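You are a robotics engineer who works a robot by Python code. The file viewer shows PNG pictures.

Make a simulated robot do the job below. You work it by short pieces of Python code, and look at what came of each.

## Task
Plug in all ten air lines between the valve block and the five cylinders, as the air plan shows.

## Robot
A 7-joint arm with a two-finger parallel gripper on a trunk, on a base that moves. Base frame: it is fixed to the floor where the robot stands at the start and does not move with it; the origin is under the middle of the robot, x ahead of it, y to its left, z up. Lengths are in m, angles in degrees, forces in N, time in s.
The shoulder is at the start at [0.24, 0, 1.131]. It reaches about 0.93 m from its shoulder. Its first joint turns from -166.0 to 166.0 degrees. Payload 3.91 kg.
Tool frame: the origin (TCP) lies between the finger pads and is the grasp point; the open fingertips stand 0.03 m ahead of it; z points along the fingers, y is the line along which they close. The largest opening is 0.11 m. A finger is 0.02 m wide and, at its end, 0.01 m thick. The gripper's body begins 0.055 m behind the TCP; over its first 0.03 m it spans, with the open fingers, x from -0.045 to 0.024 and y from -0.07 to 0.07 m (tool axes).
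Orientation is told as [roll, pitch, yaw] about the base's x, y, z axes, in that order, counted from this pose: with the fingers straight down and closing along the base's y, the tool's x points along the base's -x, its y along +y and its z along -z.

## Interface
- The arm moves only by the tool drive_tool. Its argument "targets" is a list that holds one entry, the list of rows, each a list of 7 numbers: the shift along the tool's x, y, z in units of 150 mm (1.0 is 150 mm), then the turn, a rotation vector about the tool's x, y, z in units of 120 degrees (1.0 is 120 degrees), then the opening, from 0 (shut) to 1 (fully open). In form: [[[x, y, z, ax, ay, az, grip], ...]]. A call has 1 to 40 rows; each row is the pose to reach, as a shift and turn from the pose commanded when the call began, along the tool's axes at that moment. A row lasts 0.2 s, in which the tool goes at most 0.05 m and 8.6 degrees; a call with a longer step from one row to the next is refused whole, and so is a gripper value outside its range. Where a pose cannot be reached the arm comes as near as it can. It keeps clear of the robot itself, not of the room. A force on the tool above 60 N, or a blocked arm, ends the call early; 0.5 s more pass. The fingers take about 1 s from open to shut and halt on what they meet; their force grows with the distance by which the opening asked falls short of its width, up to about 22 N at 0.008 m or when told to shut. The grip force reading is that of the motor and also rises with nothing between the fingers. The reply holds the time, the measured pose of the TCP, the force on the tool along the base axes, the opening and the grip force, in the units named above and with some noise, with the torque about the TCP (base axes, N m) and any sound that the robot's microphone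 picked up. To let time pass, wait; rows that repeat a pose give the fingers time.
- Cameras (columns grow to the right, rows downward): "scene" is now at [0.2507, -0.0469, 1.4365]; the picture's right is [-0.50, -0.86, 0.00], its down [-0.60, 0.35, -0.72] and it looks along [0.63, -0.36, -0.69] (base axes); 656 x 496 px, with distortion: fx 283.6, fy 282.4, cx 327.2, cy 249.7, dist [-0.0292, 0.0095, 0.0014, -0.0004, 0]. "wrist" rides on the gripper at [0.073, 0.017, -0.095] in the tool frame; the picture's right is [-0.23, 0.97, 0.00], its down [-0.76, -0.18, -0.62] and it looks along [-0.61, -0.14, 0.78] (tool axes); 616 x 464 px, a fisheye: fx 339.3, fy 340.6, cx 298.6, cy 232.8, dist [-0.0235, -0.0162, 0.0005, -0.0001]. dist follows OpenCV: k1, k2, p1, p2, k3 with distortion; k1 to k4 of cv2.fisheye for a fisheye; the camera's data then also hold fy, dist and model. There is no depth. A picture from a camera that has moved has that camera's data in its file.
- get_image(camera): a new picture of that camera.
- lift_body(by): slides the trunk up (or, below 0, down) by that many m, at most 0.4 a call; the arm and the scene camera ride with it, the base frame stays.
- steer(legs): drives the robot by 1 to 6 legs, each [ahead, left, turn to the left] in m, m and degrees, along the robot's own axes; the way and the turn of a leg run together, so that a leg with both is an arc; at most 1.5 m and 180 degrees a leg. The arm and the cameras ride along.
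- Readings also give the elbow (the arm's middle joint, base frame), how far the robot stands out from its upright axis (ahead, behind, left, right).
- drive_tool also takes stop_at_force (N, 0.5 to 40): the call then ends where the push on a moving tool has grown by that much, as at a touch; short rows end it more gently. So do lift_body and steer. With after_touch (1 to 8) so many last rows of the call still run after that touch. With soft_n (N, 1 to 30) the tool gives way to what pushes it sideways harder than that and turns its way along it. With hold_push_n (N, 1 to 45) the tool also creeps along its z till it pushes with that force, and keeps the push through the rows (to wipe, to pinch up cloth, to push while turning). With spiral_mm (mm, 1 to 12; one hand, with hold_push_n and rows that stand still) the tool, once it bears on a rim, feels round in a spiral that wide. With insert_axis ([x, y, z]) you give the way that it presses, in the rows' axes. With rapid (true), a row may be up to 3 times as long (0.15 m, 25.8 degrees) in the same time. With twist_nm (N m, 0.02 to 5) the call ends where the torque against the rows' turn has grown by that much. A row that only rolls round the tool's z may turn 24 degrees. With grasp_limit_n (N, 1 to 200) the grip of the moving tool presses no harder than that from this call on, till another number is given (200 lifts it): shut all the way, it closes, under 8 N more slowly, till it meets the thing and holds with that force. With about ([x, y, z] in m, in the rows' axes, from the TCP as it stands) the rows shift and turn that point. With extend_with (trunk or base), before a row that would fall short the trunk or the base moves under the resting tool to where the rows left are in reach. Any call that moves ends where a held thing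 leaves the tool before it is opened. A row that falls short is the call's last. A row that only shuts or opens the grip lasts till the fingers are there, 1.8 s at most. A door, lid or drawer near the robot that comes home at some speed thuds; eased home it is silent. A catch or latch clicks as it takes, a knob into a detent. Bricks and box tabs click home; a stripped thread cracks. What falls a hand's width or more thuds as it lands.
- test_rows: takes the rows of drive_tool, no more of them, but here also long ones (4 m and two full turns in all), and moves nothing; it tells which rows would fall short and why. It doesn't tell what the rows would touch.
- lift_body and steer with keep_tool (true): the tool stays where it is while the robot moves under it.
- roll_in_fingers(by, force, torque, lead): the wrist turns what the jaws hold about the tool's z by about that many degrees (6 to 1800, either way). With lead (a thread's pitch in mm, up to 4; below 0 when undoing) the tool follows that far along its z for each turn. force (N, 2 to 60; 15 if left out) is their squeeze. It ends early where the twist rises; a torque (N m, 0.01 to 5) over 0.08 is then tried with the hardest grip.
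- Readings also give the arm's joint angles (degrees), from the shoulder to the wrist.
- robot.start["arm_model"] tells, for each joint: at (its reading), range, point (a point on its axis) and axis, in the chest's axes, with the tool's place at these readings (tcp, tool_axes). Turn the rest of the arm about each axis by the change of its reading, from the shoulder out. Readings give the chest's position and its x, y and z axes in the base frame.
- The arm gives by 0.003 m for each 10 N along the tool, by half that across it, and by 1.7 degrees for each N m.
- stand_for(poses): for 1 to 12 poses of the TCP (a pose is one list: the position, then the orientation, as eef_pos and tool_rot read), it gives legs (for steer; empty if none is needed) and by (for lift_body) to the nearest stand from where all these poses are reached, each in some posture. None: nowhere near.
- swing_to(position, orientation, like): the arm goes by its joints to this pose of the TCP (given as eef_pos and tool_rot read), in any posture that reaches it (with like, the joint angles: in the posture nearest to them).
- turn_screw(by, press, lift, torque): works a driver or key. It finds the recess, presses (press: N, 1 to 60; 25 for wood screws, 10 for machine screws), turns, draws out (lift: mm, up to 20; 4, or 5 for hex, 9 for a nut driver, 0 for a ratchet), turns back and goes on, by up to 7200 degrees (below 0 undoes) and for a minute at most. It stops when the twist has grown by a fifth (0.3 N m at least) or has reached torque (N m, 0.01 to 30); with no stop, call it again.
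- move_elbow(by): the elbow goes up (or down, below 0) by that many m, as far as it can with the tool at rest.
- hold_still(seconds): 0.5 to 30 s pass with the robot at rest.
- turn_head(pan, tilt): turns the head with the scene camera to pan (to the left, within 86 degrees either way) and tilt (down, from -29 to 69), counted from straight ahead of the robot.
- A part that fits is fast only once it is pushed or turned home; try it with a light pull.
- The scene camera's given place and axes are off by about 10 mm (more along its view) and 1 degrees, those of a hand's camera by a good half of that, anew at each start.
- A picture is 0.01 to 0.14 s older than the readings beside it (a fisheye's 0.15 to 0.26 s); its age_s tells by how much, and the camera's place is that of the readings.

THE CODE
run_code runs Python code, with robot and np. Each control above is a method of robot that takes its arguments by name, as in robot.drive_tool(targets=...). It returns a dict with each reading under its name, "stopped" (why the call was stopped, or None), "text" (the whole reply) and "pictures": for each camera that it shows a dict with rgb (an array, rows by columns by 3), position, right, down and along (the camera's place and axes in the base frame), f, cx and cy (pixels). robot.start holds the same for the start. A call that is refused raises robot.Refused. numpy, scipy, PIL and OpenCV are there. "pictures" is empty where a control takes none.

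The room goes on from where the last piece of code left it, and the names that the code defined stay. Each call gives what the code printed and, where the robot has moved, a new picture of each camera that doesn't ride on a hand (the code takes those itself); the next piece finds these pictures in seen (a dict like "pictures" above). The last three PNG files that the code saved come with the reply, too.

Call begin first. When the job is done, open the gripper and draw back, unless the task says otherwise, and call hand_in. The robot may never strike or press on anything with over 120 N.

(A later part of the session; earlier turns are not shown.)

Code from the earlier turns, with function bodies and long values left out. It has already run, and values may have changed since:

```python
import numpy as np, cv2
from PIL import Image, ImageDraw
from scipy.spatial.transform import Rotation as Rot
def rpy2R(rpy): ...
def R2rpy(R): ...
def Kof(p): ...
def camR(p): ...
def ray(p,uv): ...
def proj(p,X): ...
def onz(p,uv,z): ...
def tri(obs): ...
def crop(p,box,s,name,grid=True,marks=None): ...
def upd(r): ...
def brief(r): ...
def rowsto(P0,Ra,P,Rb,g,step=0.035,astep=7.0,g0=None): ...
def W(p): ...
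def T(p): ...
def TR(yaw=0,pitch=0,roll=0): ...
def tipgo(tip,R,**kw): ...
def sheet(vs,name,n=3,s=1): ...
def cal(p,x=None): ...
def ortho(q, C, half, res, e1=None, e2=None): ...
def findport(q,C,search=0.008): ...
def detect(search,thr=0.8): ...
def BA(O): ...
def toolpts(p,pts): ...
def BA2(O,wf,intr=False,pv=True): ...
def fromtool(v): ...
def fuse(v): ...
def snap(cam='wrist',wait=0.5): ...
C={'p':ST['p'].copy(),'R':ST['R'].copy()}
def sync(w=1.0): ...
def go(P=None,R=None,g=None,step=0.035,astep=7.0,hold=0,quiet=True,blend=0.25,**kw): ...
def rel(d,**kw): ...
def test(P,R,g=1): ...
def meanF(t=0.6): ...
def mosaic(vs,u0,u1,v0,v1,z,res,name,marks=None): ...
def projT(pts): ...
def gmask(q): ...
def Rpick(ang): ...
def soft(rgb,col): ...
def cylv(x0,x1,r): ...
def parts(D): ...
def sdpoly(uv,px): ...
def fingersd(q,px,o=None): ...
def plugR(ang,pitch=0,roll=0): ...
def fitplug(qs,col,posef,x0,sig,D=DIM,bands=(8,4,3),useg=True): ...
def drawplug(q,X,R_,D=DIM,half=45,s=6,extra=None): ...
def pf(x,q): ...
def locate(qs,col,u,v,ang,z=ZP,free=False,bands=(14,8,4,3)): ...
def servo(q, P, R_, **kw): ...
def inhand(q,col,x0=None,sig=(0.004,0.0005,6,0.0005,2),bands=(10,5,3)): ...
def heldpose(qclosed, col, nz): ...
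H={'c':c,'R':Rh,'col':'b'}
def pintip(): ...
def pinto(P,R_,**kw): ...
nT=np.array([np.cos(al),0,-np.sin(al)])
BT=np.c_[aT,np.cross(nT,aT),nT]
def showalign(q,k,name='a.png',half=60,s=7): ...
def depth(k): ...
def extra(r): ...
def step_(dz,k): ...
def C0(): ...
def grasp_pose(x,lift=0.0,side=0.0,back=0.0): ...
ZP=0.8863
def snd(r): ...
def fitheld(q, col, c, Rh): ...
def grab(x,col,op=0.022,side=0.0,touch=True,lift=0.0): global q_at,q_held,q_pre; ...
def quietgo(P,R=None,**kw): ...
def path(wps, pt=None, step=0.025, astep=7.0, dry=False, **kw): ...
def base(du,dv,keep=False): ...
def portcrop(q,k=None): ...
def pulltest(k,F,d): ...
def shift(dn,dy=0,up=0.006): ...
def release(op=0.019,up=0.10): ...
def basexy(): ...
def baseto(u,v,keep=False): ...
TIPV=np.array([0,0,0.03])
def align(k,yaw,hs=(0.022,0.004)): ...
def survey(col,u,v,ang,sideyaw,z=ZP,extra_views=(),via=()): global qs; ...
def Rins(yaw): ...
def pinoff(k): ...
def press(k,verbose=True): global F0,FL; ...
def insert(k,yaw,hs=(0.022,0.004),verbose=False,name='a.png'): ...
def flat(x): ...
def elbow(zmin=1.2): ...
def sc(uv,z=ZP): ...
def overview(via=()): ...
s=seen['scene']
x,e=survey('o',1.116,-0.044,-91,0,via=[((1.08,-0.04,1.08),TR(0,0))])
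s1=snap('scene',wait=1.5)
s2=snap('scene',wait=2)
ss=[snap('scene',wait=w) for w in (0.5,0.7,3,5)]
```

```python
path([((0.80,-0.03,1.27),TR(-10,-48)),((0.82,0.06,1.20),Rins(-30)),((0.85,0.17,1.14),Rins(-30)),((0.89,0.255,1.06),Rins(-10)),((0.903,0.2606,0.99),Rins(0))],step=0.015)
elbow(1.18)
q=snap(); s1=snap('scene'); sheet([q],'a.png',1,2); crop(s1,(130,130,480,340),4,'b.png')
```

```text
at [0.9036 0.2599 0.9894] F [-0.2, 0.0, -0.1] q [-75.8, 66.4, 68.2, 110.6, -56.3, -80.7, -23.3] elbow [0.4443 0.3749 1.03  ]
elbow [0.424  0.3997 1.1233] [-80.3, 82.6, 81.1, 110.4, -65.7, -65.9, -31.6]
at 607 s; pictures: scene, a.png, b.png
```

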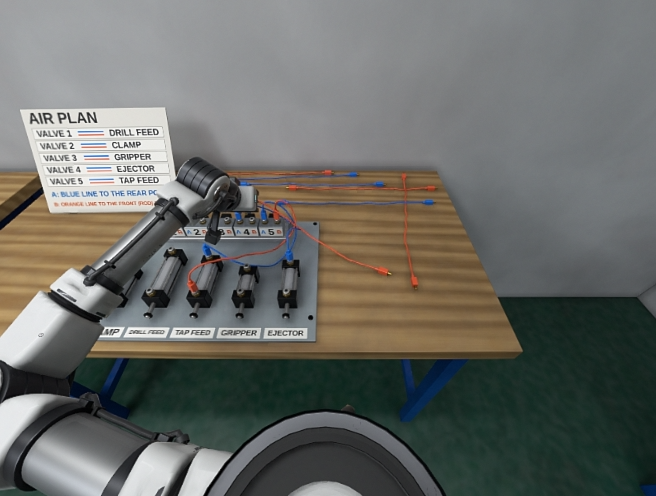

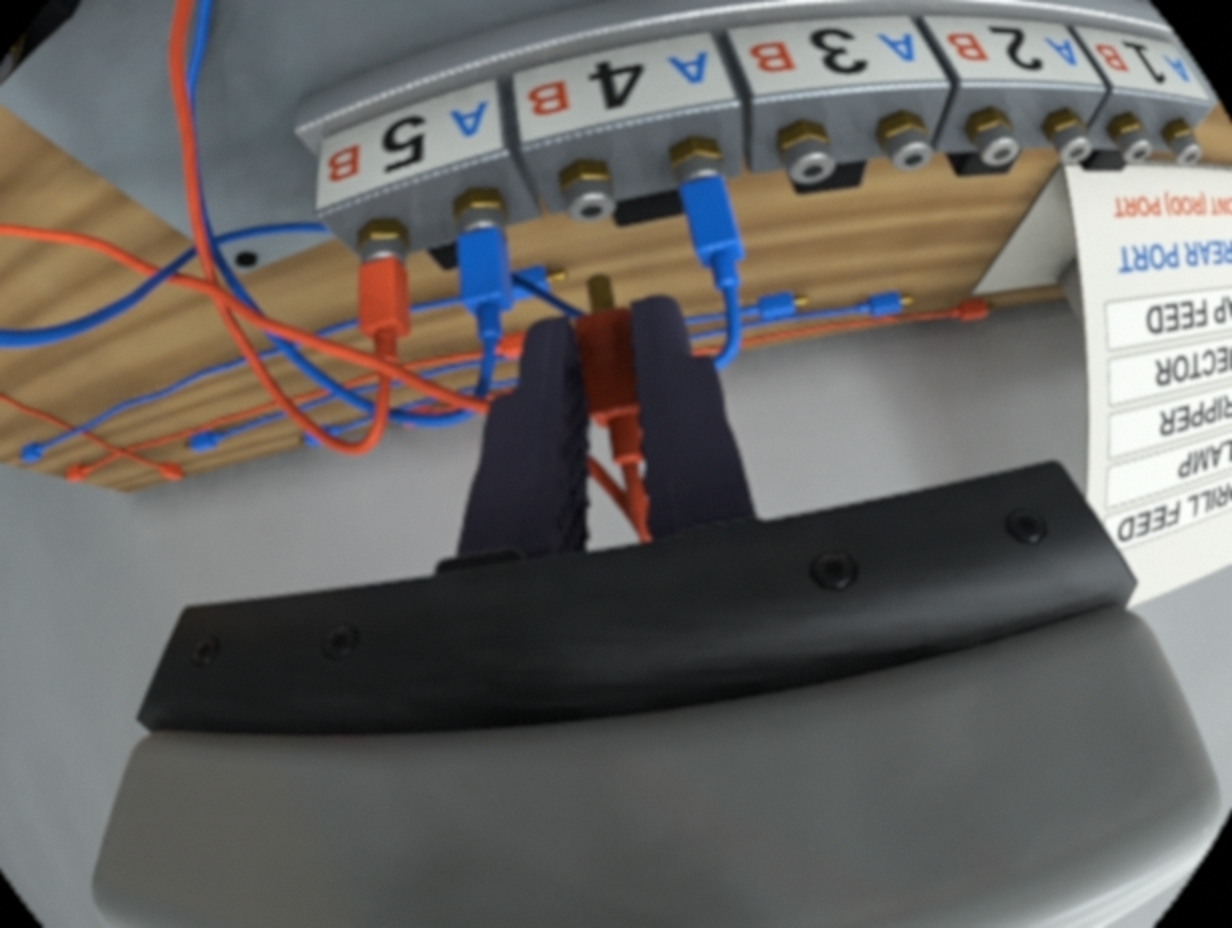

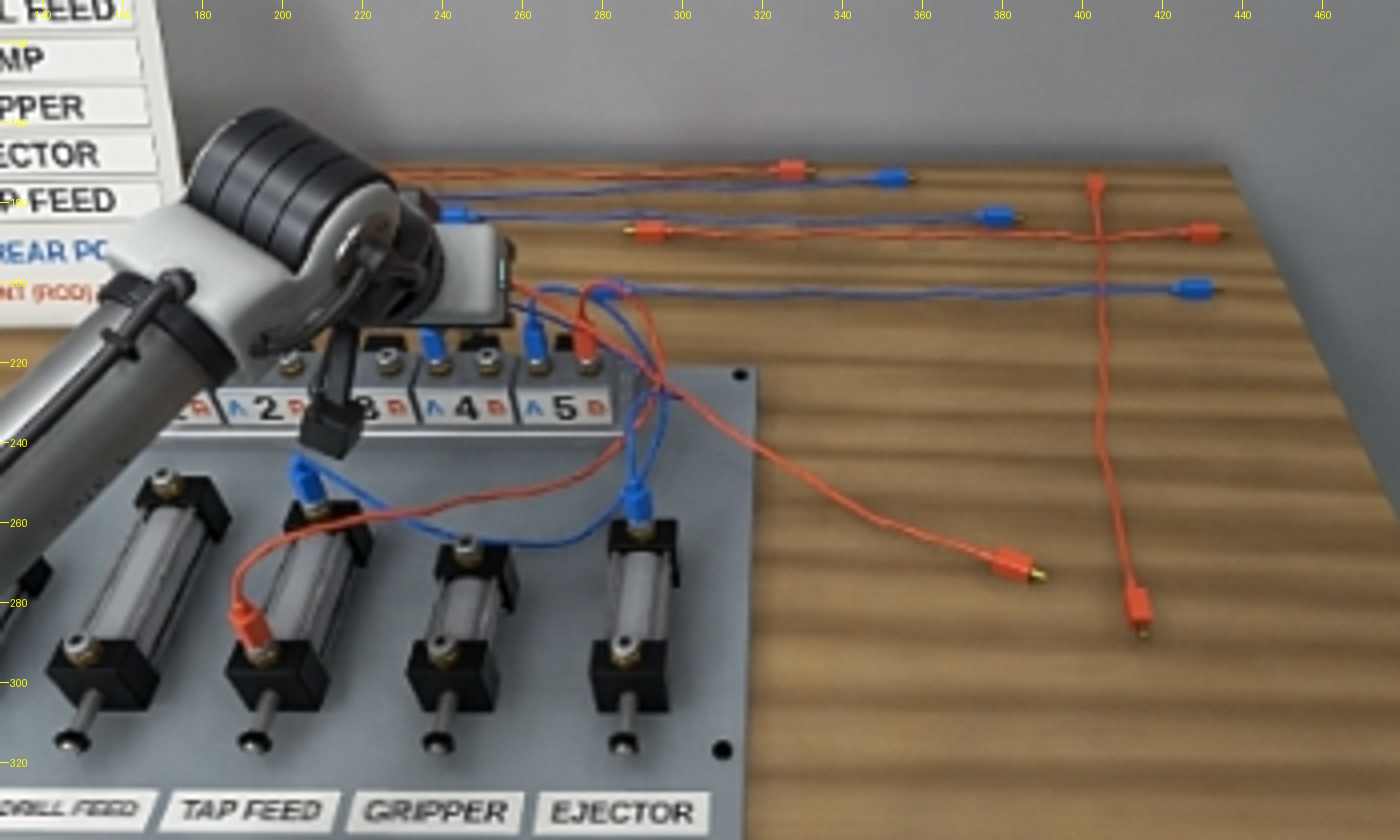

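```python
path([((0.905,0.2606,0.965),Rins(0)),((0.925,0.2606,0.965),Rins(0))],step=0.01)
res=insert('4B',0,hs=(0.010,0.004))
if res=='ok':
    qa=release(op=0.018); sheet([qa],'b.png',1,1.5)
```

```text
at [0.9251 0.2616 0.9657] F [0.5, 0.5, 0.7] q [-77.4, 80.1, 82.6, 106.2, -63.4, -64.2, -30.4] elbow [0.4416 0.3911 1.1066]
port seen True 0.93 [0.2 0.3 0. ]
port seen True 0.93 [ 0.3 -0.1  0. ]
final: pin-map n,y,z [-0.7 -1.   2.6] port n,y 0.84 [ 0.8 -0.1]
seated depth 11.7 ['snap'] pin-map n,y [-0.9 -0.9] Fn,y [-1.8 -0.1]
pull [-1.  -0.2 -5.6] depth 11.6 []
4B ok
at 638 s; pictures: scene, a.png, b.png
```

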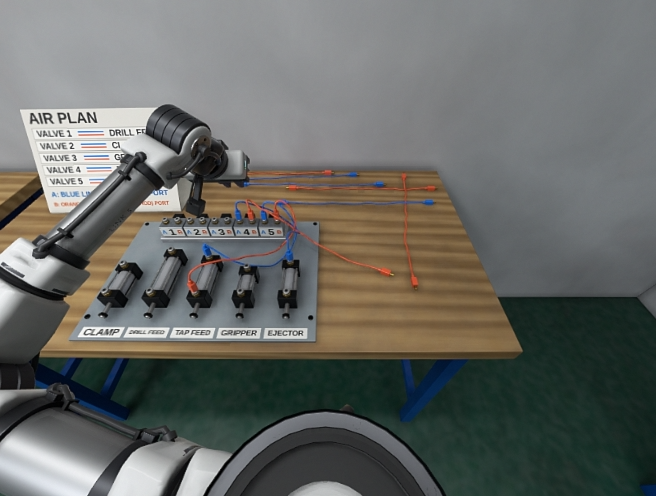

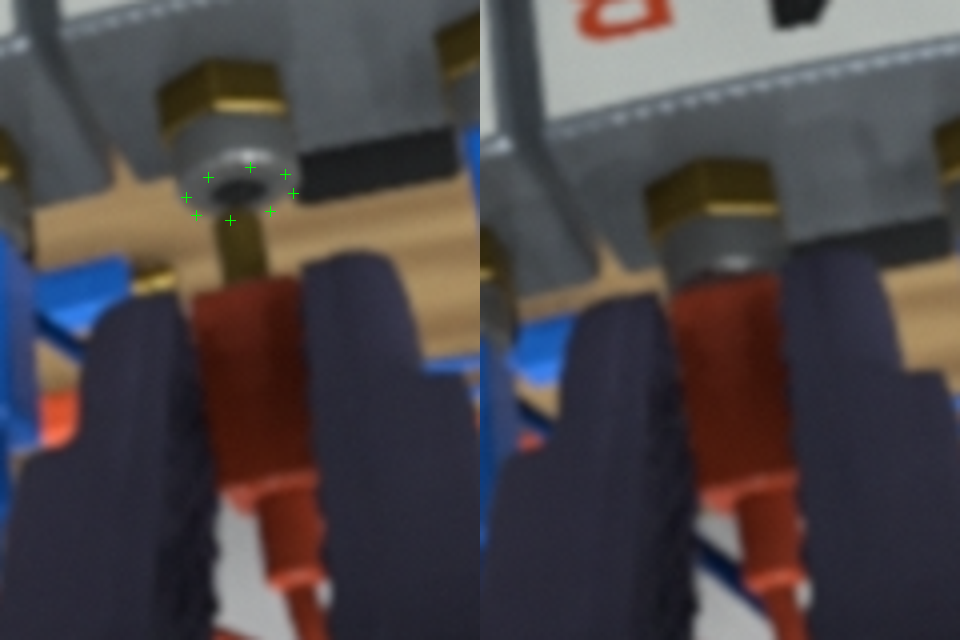

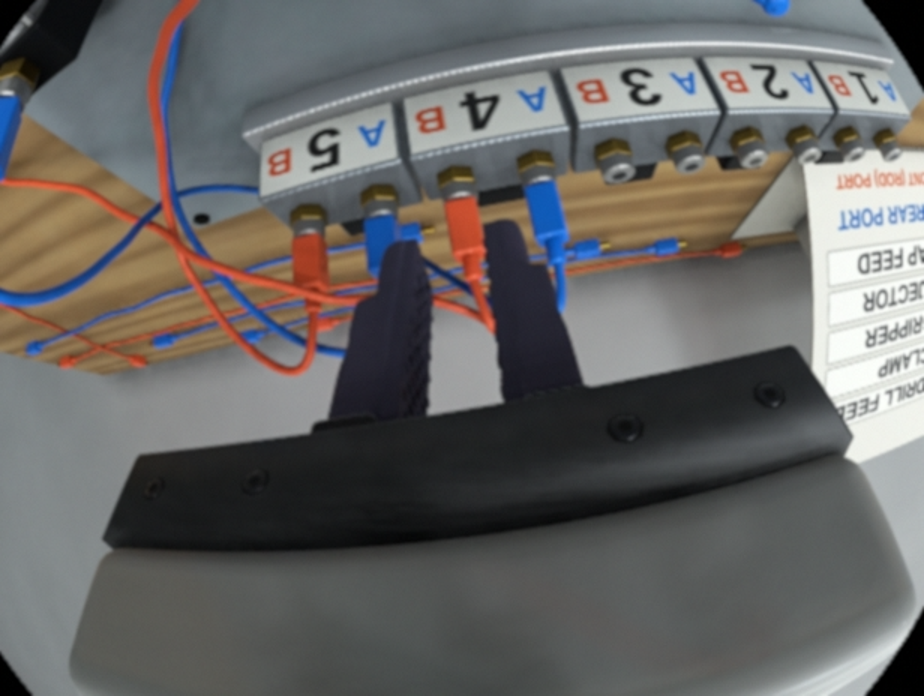

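```python
def scp(a,b):
    A=sc(a); B=sc(b); return A[0]+0.011,A[1]+0.004,np.degrees(np.arctan2(*(A-B)[1::-1]))
u,v,ang=scp((385,272),(370,267)); print(u,v,ang)
x,e=survey('o',u,v,ang,-20,via=[((0.86,0.15,1.16),TR(0,-15)),((u,v+0.02,1.08),TR(-10,0))])
elbow(1.2)
if e<0.22 and abs(x[5])<10: grab(flat(x),'o',op=0.024)
```

```text
0.8006647999581271 -0.0891300268111125 -113.97521762005971
at [ 0.7991 -0.0881  0.9622] F [1.3, 0.0, -0.7] q [-42.6, 94.7, 89.1, 117.9, -82.2, -80.2, -56.4] elbow [0.6187 0.2735 1.1961]
at [ 0.7971 -0.0937  0.9491] F [0.0, 0.0, 0.4] q [-48.7, 75.5, 86.1, 93.5, -123.2, -78.2, -106.4] elbow [0.5842 0.296  1.0782]
plug [   0.8024   -0.0928 -113.5573    0.8852   -8.1626    9.5129] 0.198
elbow [0.6009 0.2912 1.203 ] [-46.2, 98.0, 106.9, 93.7, -150.5, -63.1, -89.4] 
refit [   0.8022   -0.0935 -114.2548] 0.137 shift mm [-0.2 -0.8]
touch True above planned mm 2.5
opening 0.012 held a,n mm 0.0 -2.7 fit -1.8 0.211
at 659 s; pictures: scene, b.png, a.png
```

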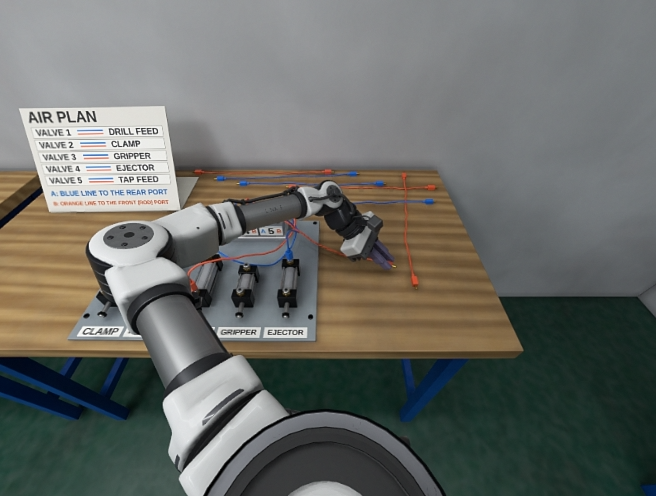

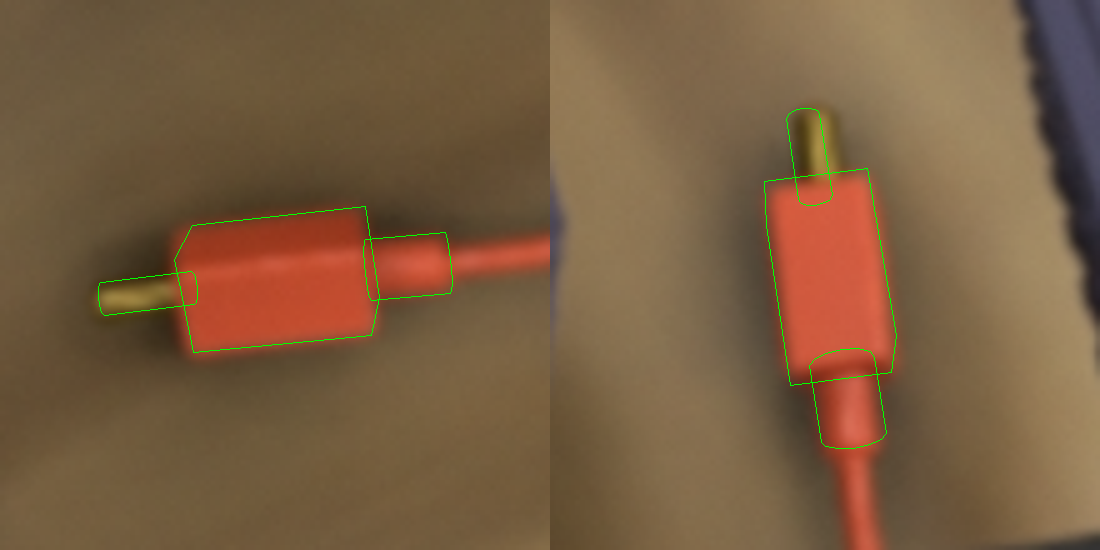

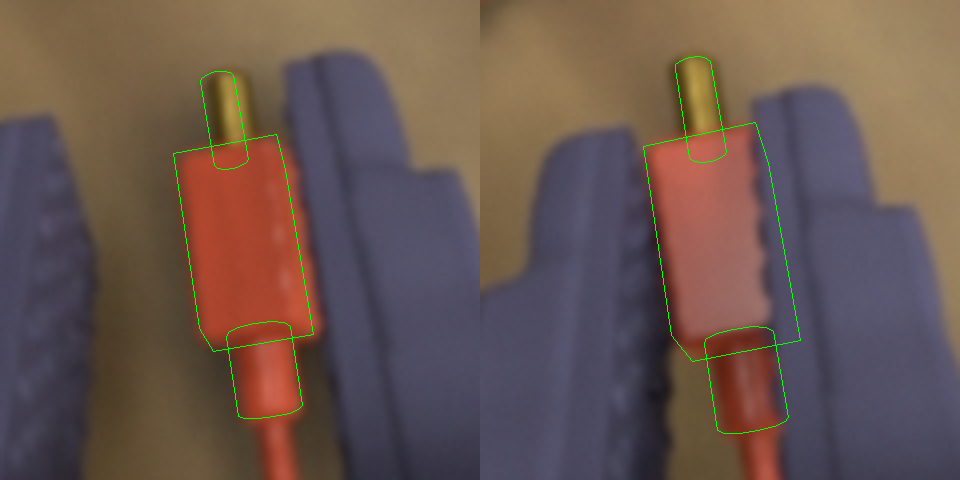

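```python
H['R']=BT@Rot.from_euler('y',-5,degrees=True).as_matrix()
H['c'],ds,e=fitheld(q_held,'o',H['c']+nT*0.0011,H['R']); print(ds,e)
def flat(x,force=False):
    x=x.copy(); x[4]+=3
    if force or x[3]<ZP+0.0008 or (abs(x[4])<4 and x[3]<ZP+0.0015): x[4]=0; x[3]=ZP; x[5]=0
    if abs(x[5])<8: x[5]=0
    return x
path([((0.80,-0.06,0.98),TR(65,30)),((0.78,0.0,1.06),TR(50,-10))],step=0.02)
baseto(-0.02,0.12,True)
path([((0.715,0.10,1.07),Rins(30)),((0.7045,0.1438,0.985),Rins(25))],step=0.02)
elbow(1.18)
q=snap(); s1=snap('scene'); sheet([q],'a.png',1,1.5); crop(s1,(130,130,480,340),4,'b.png')
```

```text
-0.00034189734357714663 0.2016035596066651
at [ 0.7806 -0.0008  1.0596] F [0.4, 0.6, 0.0] q [-49.0, 111.8, 81.7, 112.0, -104.0, -93.3, -114.6] elbow [0.5727 0.2826 1.2979]
base [-0.0219  0.1233] -24.8 dt 3.3 tool [ 0.7815 -0.0021  1.1039] None  [-28.7, 109.3, 89.0, 85.3, -99.6, -95.4, -106.7]
at [0.702  0.1449 0.9853] F [-0.7, 0.6, 0.3] q [-59.4, 103.7, 93.5, 136.4, -53.1, -89.0, -106.3] elbow [0.4303 0.4077 1.241 ]
at 669 s; pictures: scene, a.png, b.png
```

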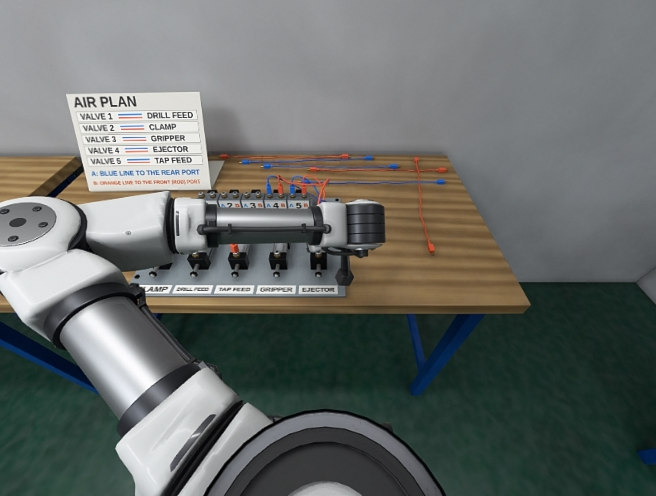

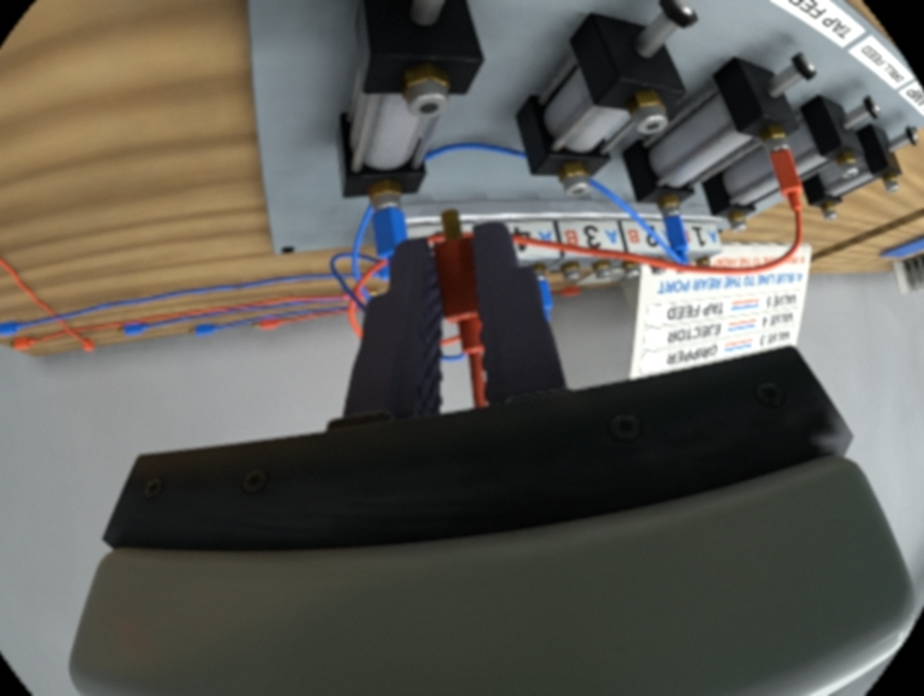

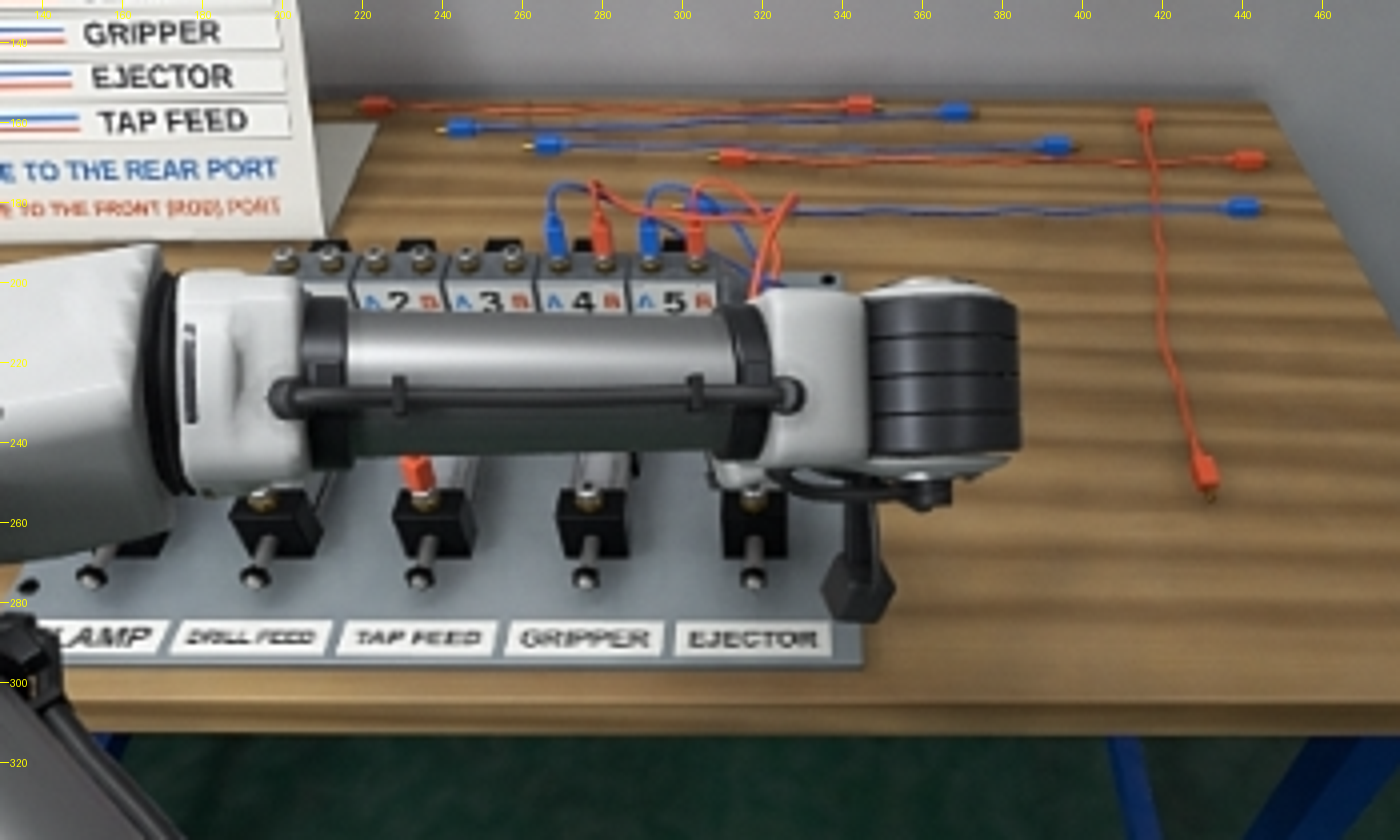

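```python
def overview(via=()):
    go(g=1)
    b=basexy(); 
    path(list(via)+[((0.83,0.28,1.15),TR(0,-5))],pt=TIPV); qb=snap()
    path([((0.70,0.52,1.18),TR(0,-10))],pt=TIPV); s1=snap('scene')
    sheet([qa,qb],'c.png',2,1.5); c=proj(s1,W((0.88,0.2,0.93))); crop(s1,(c[0]-150,c[1]-75,c[0]+175,c[1]+100),4.5,'b.png')
res=insert('ejF',25)
if res=='ok':
    qa=release(); overview([((0.70,0.17,1.17),TR(10,-15))])
```

```text
port seen True 0.95 [-1.   0.7  0. ]
port seen True 0.94 [-0.4  1.1  0. ]
final: pin-map n,y,z [-2.2  1.   4.2] port n,y 0.91 [-2.1  0.3]
seated depth 10.1 ['snap'] pin-map n,y [-1.4  1.5] Fn,y [1.9 1. ]
pull [-2.2 -0.3 -4.3] depth 10.2 []
ejF ok
at [0.8303 0.2805 1.1503] F [0.2, -0.4, -0.5] q [-47.5, 104.1, 74.6, 63.1, -94.6, -105.2, -18.2] elbow [0.4802 0.3578 1.2605]
at [0.7003 0.5199 1.1813] F [-0.3, -0.4, 0.7] q [-75.2, 103.4, 68.2, 65.5, -94.8, -105.3, 6.1] elbow [0.34   0.4475 1.2563]
at 704 s; pictures: scene, a.png, c.png, b.png
```

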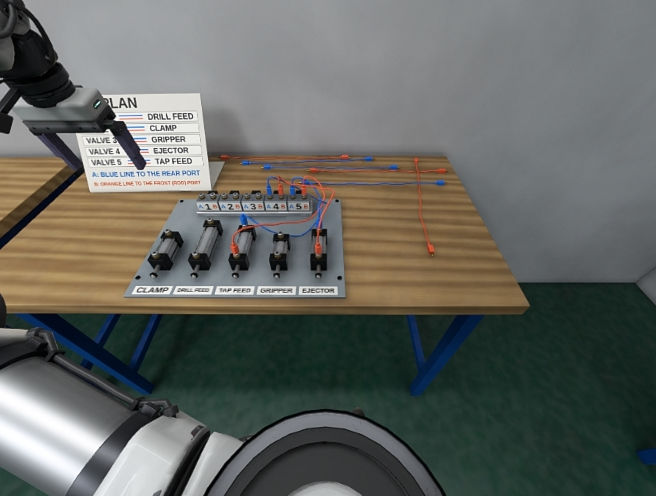

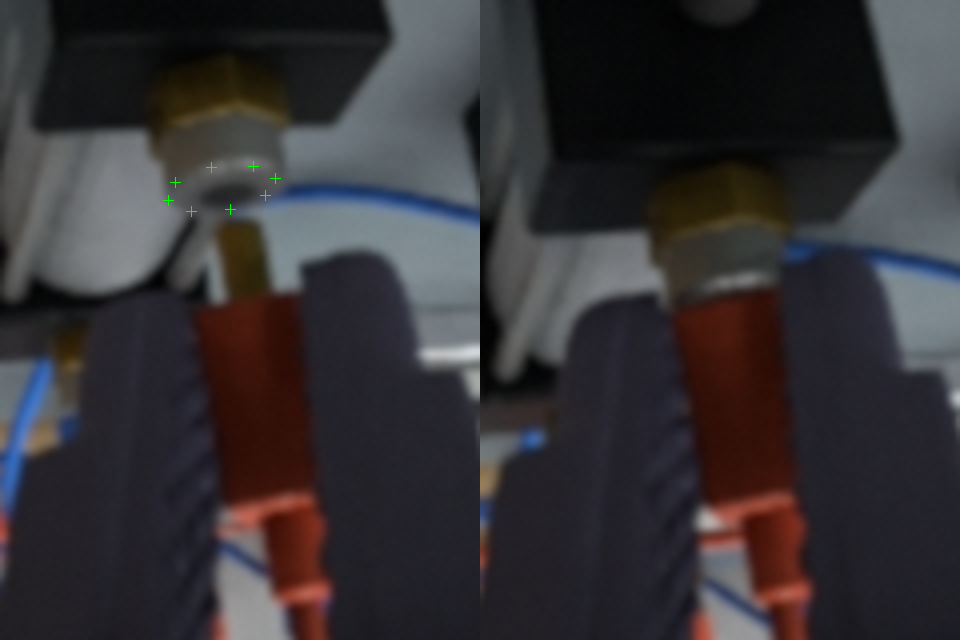

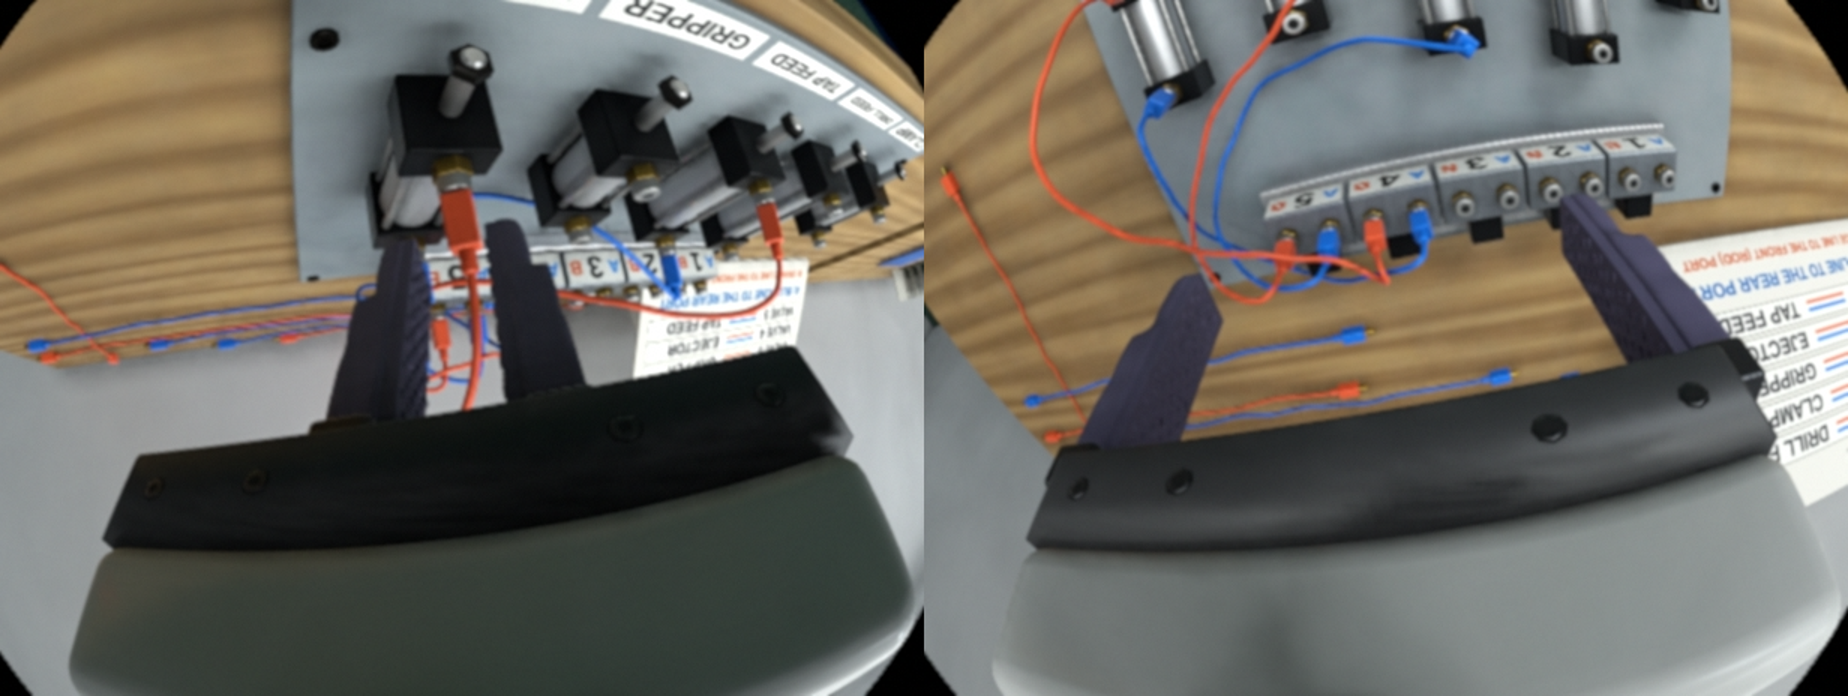

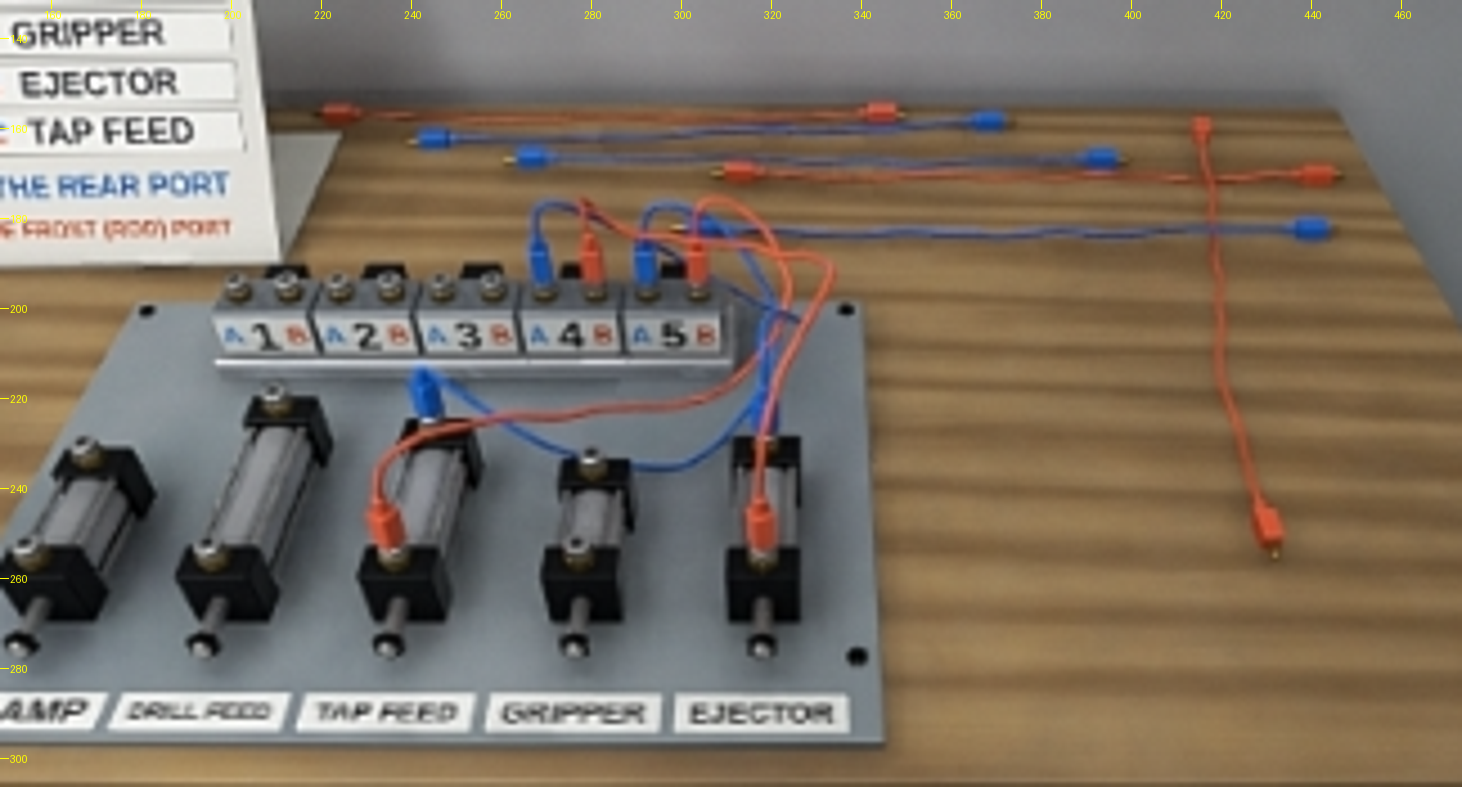

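```python
path([((0.76,0.15,1.16),TR(0,0))],pt=TIPV)
baseto(0.23,0.05)
x,e=survey('b',1.093,-0.276,-88,0,via=[((1.05,-0.2,1.08),TR(0,-5))])
elbow(1.2)
if e<0.22 and abs(x[5])<10: grab(flat(x),'b',op=0.024)
```

```text
at [0.759  0.1509 1.1596] F [0.1, 0.0, -0.5] q [-47.3, 110.3, 77.0, 82.2, -108.9, -104.9, -39.6] elbow [0.4749 0.3448 1.2944]
base [0.2299 0.0471] -24.7 dt 2.4 tool [1.0075 0.0794 1.1905] None  [-47.4, 110.3, 76.9, 82.3, -108.9, -104.9, -39.6]
at [ 1.0929 -0.2781  0.9597] F [0.1, -0.3, -0.2] q [-0.5, 97.1, 97.3, 62.2, -86.5, -79.9, -62.5] elbow [0.8238 0.0204 1.2006]
at [ 1.0936 -0.2816  0.95  ] F [-0.9, -0.6, 0.1] q [-19.3, 77.3, 80.1, 67.1, -111.2, -58.2, -128.5] elbow [0.8134 0.1341 1.0866]
plug [  1.0926  -0.2716 -86.2777   0.8869  -5.0741   9.2686] 0.141
elbow [0.8198 0.1376 1.1165] [-19.8, 83.4, 89.6, 67.2, -122.5, -52.7, -125.0] 
refit [  1.0928  -0.271  -88.3095] 0.147 shift mm [0.2 0.6]
touch True above planned mm -1.0
opening 0.0119 held a,n mm 0.4 0.4 fit 1.2 0.311
at 730 s; pictures: scene, b.png, a.png
```

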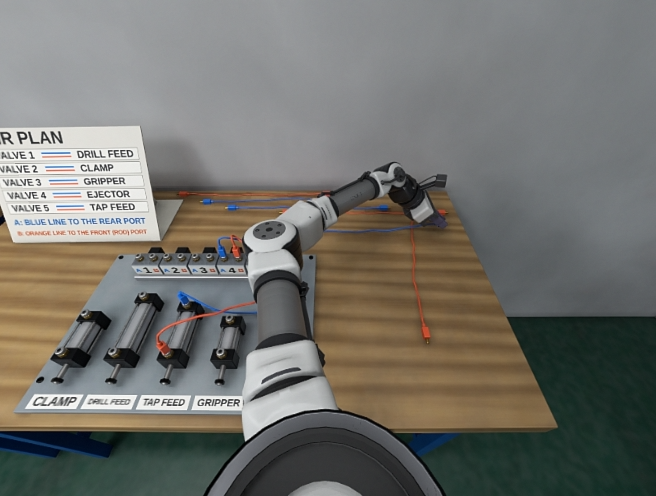

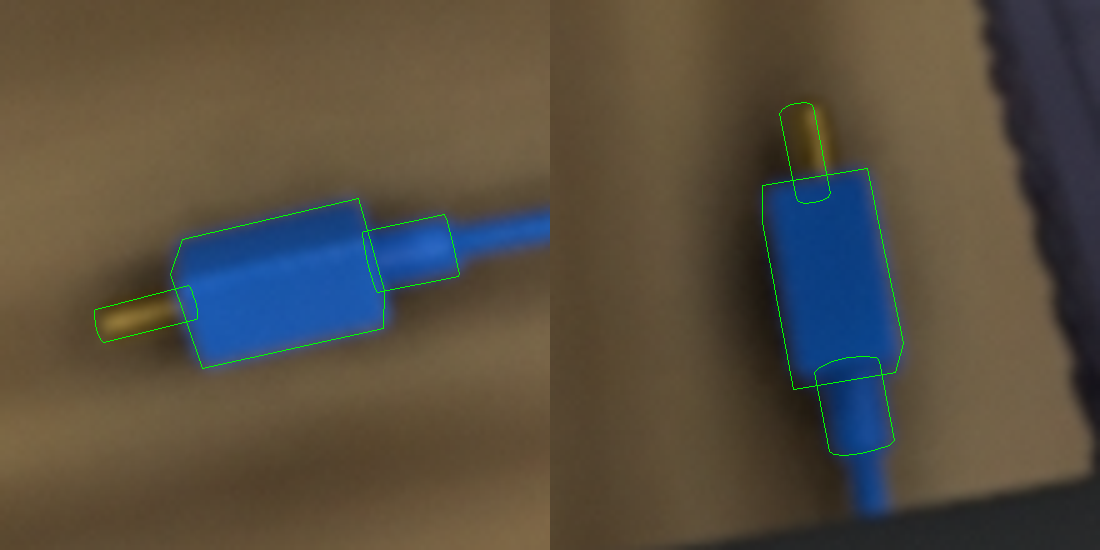

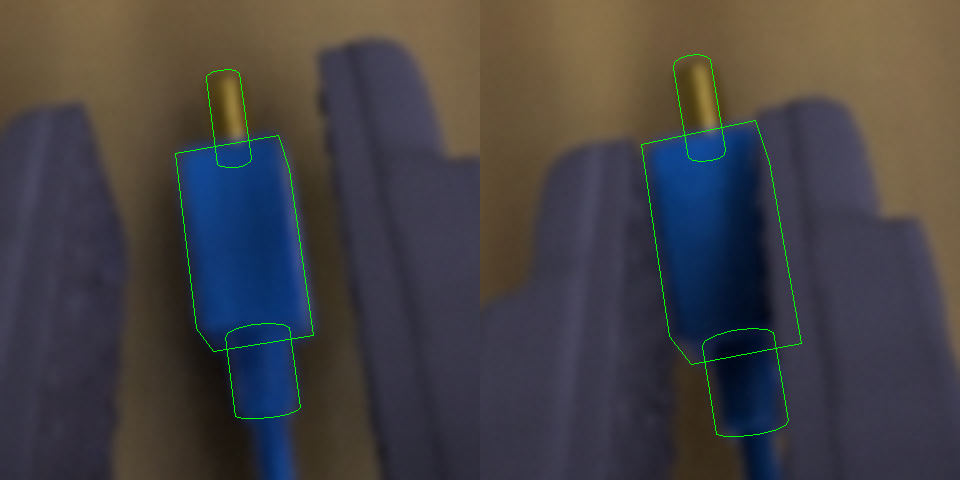

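```python
path([((1.09,-0.26,0.98),C['R']),((1.085,-0.19,1.10),TR(75,10)),((1.07,-0.10,1.22),TR(35,-30)),((1.07,-0.02,1.32),TR(0,-50))],step=0.02)
s1=snap('scene',wait=3)
path([((1.07,0.02,1.26),TR(-15,-48)),((1.05,0.12,1.195),Rins(-35)),((1.01,0.24,1.125),Rins(-55)),((0.95,0.345,1.05),Rins(-65)),((0.9311,0.3627,0.99),Rins(-65))],step=0.015)
elbow(1.2)
q=snap(); s2=snap('scene'); sheet([q],'a.png',1,1.5); crop(s2,(100,130,450,340),4,'b.png')
```

```text
at [ 1.0686 -0.0222  1.3196] F [0.4, -0.7, 0.6] q [-42.8, 111.4, 57.3, 96.1, -73.0, -91.5, -54.5] elbow [0.7311 0.2531 1.3064]
at [0.9303 0.3634 0.991 ] F [0.9, -0.4, 0.7] q [-80.9, 69.7, 57.7, 78.4, -101.6, -102.9, 66.5] elbow [0.552  0.3846 1.051 ]
elbow [0.5178 0.4044 1.2055] [-87.7, 98.1, 95.5, 78.4, -138.8, -77.6, 81.0]
at 749 s; pictures: scene, a.png, b.png
```

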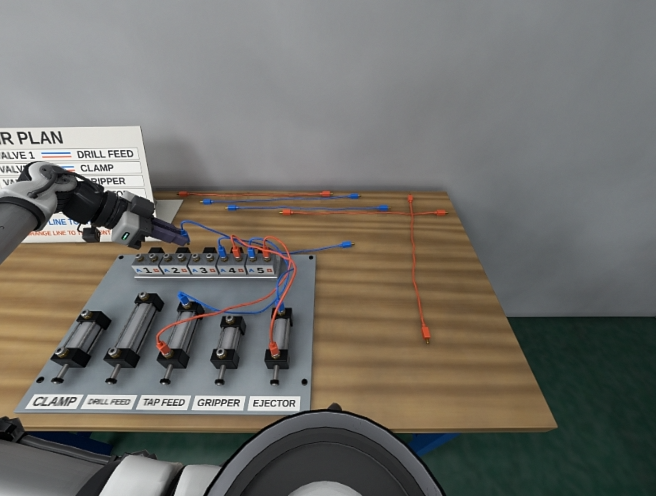

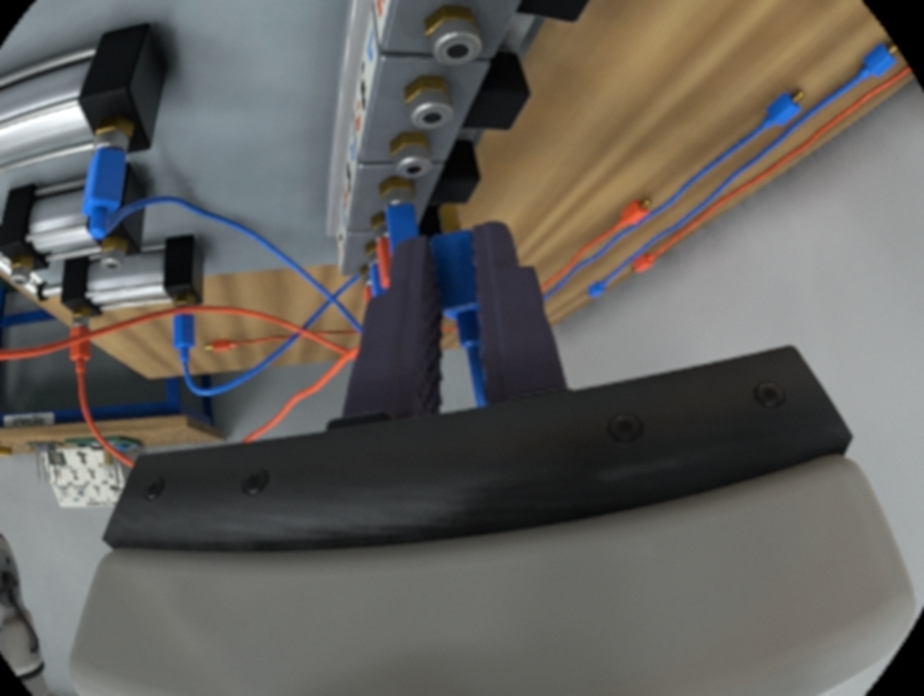

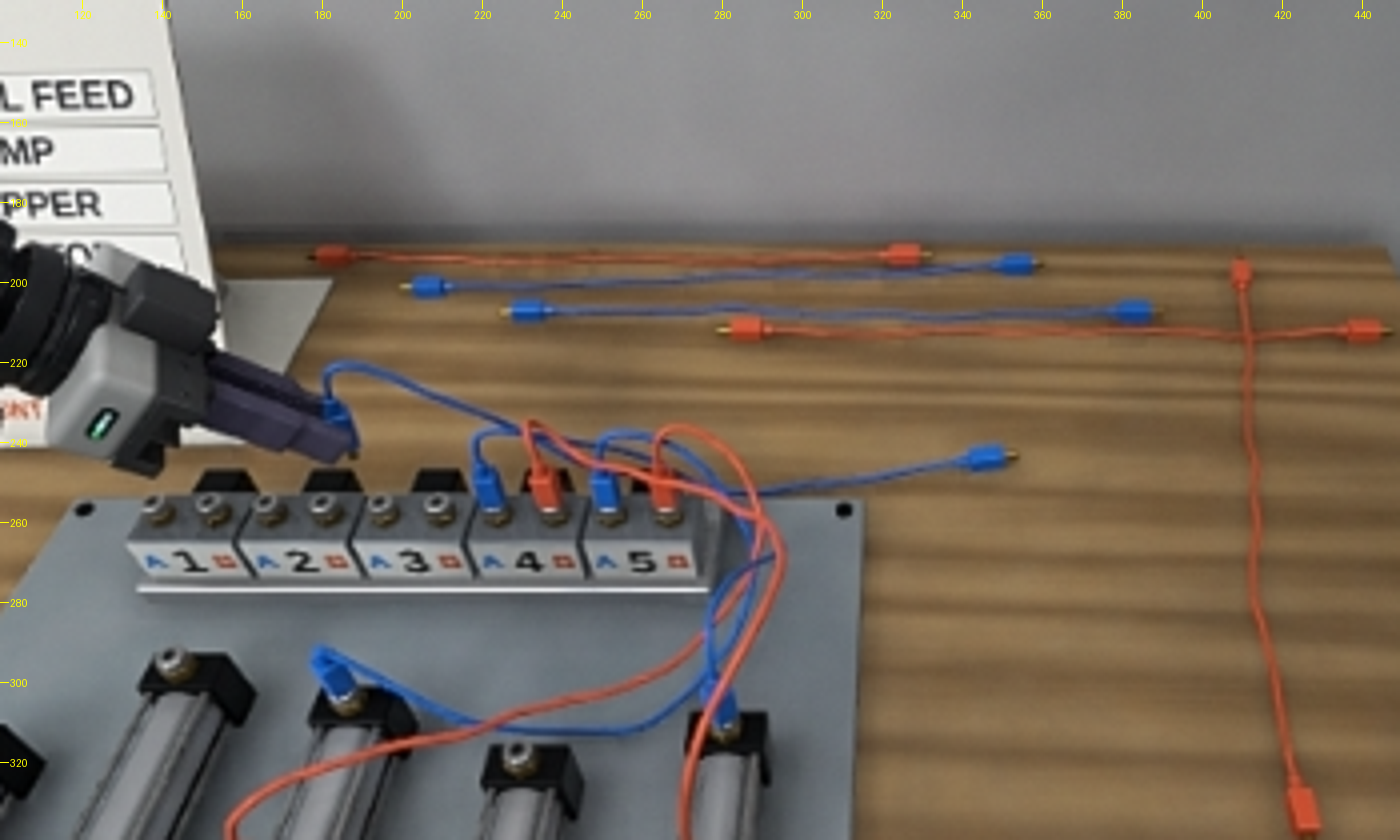

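```python
res=insert('3A',-65); Image.open('a.png').save('c.png')
if res=='ok':
    qa=release(); s=snap('scene'); crop(s,(100,130,450,340),4,'b.png')
```

```text
port seen True 0.97 [-1.3  1.2  0. ]
port seen True 0.96 [0.1 0.4 0. ]
final: pin-map n,y,z [-0.8  0.2  3.3] port n,y 0.91 [0.6 0.4]
seated depth 9.6 ['snap'] pin-map n,y [-1.5 -1.1] Fn,y [0.5 0.3]
pull [-0.1  2.8 -6.9] depth 9.9 []
3A ok
at 778 s; pictures: scene, a.png, c.png, b.png
```

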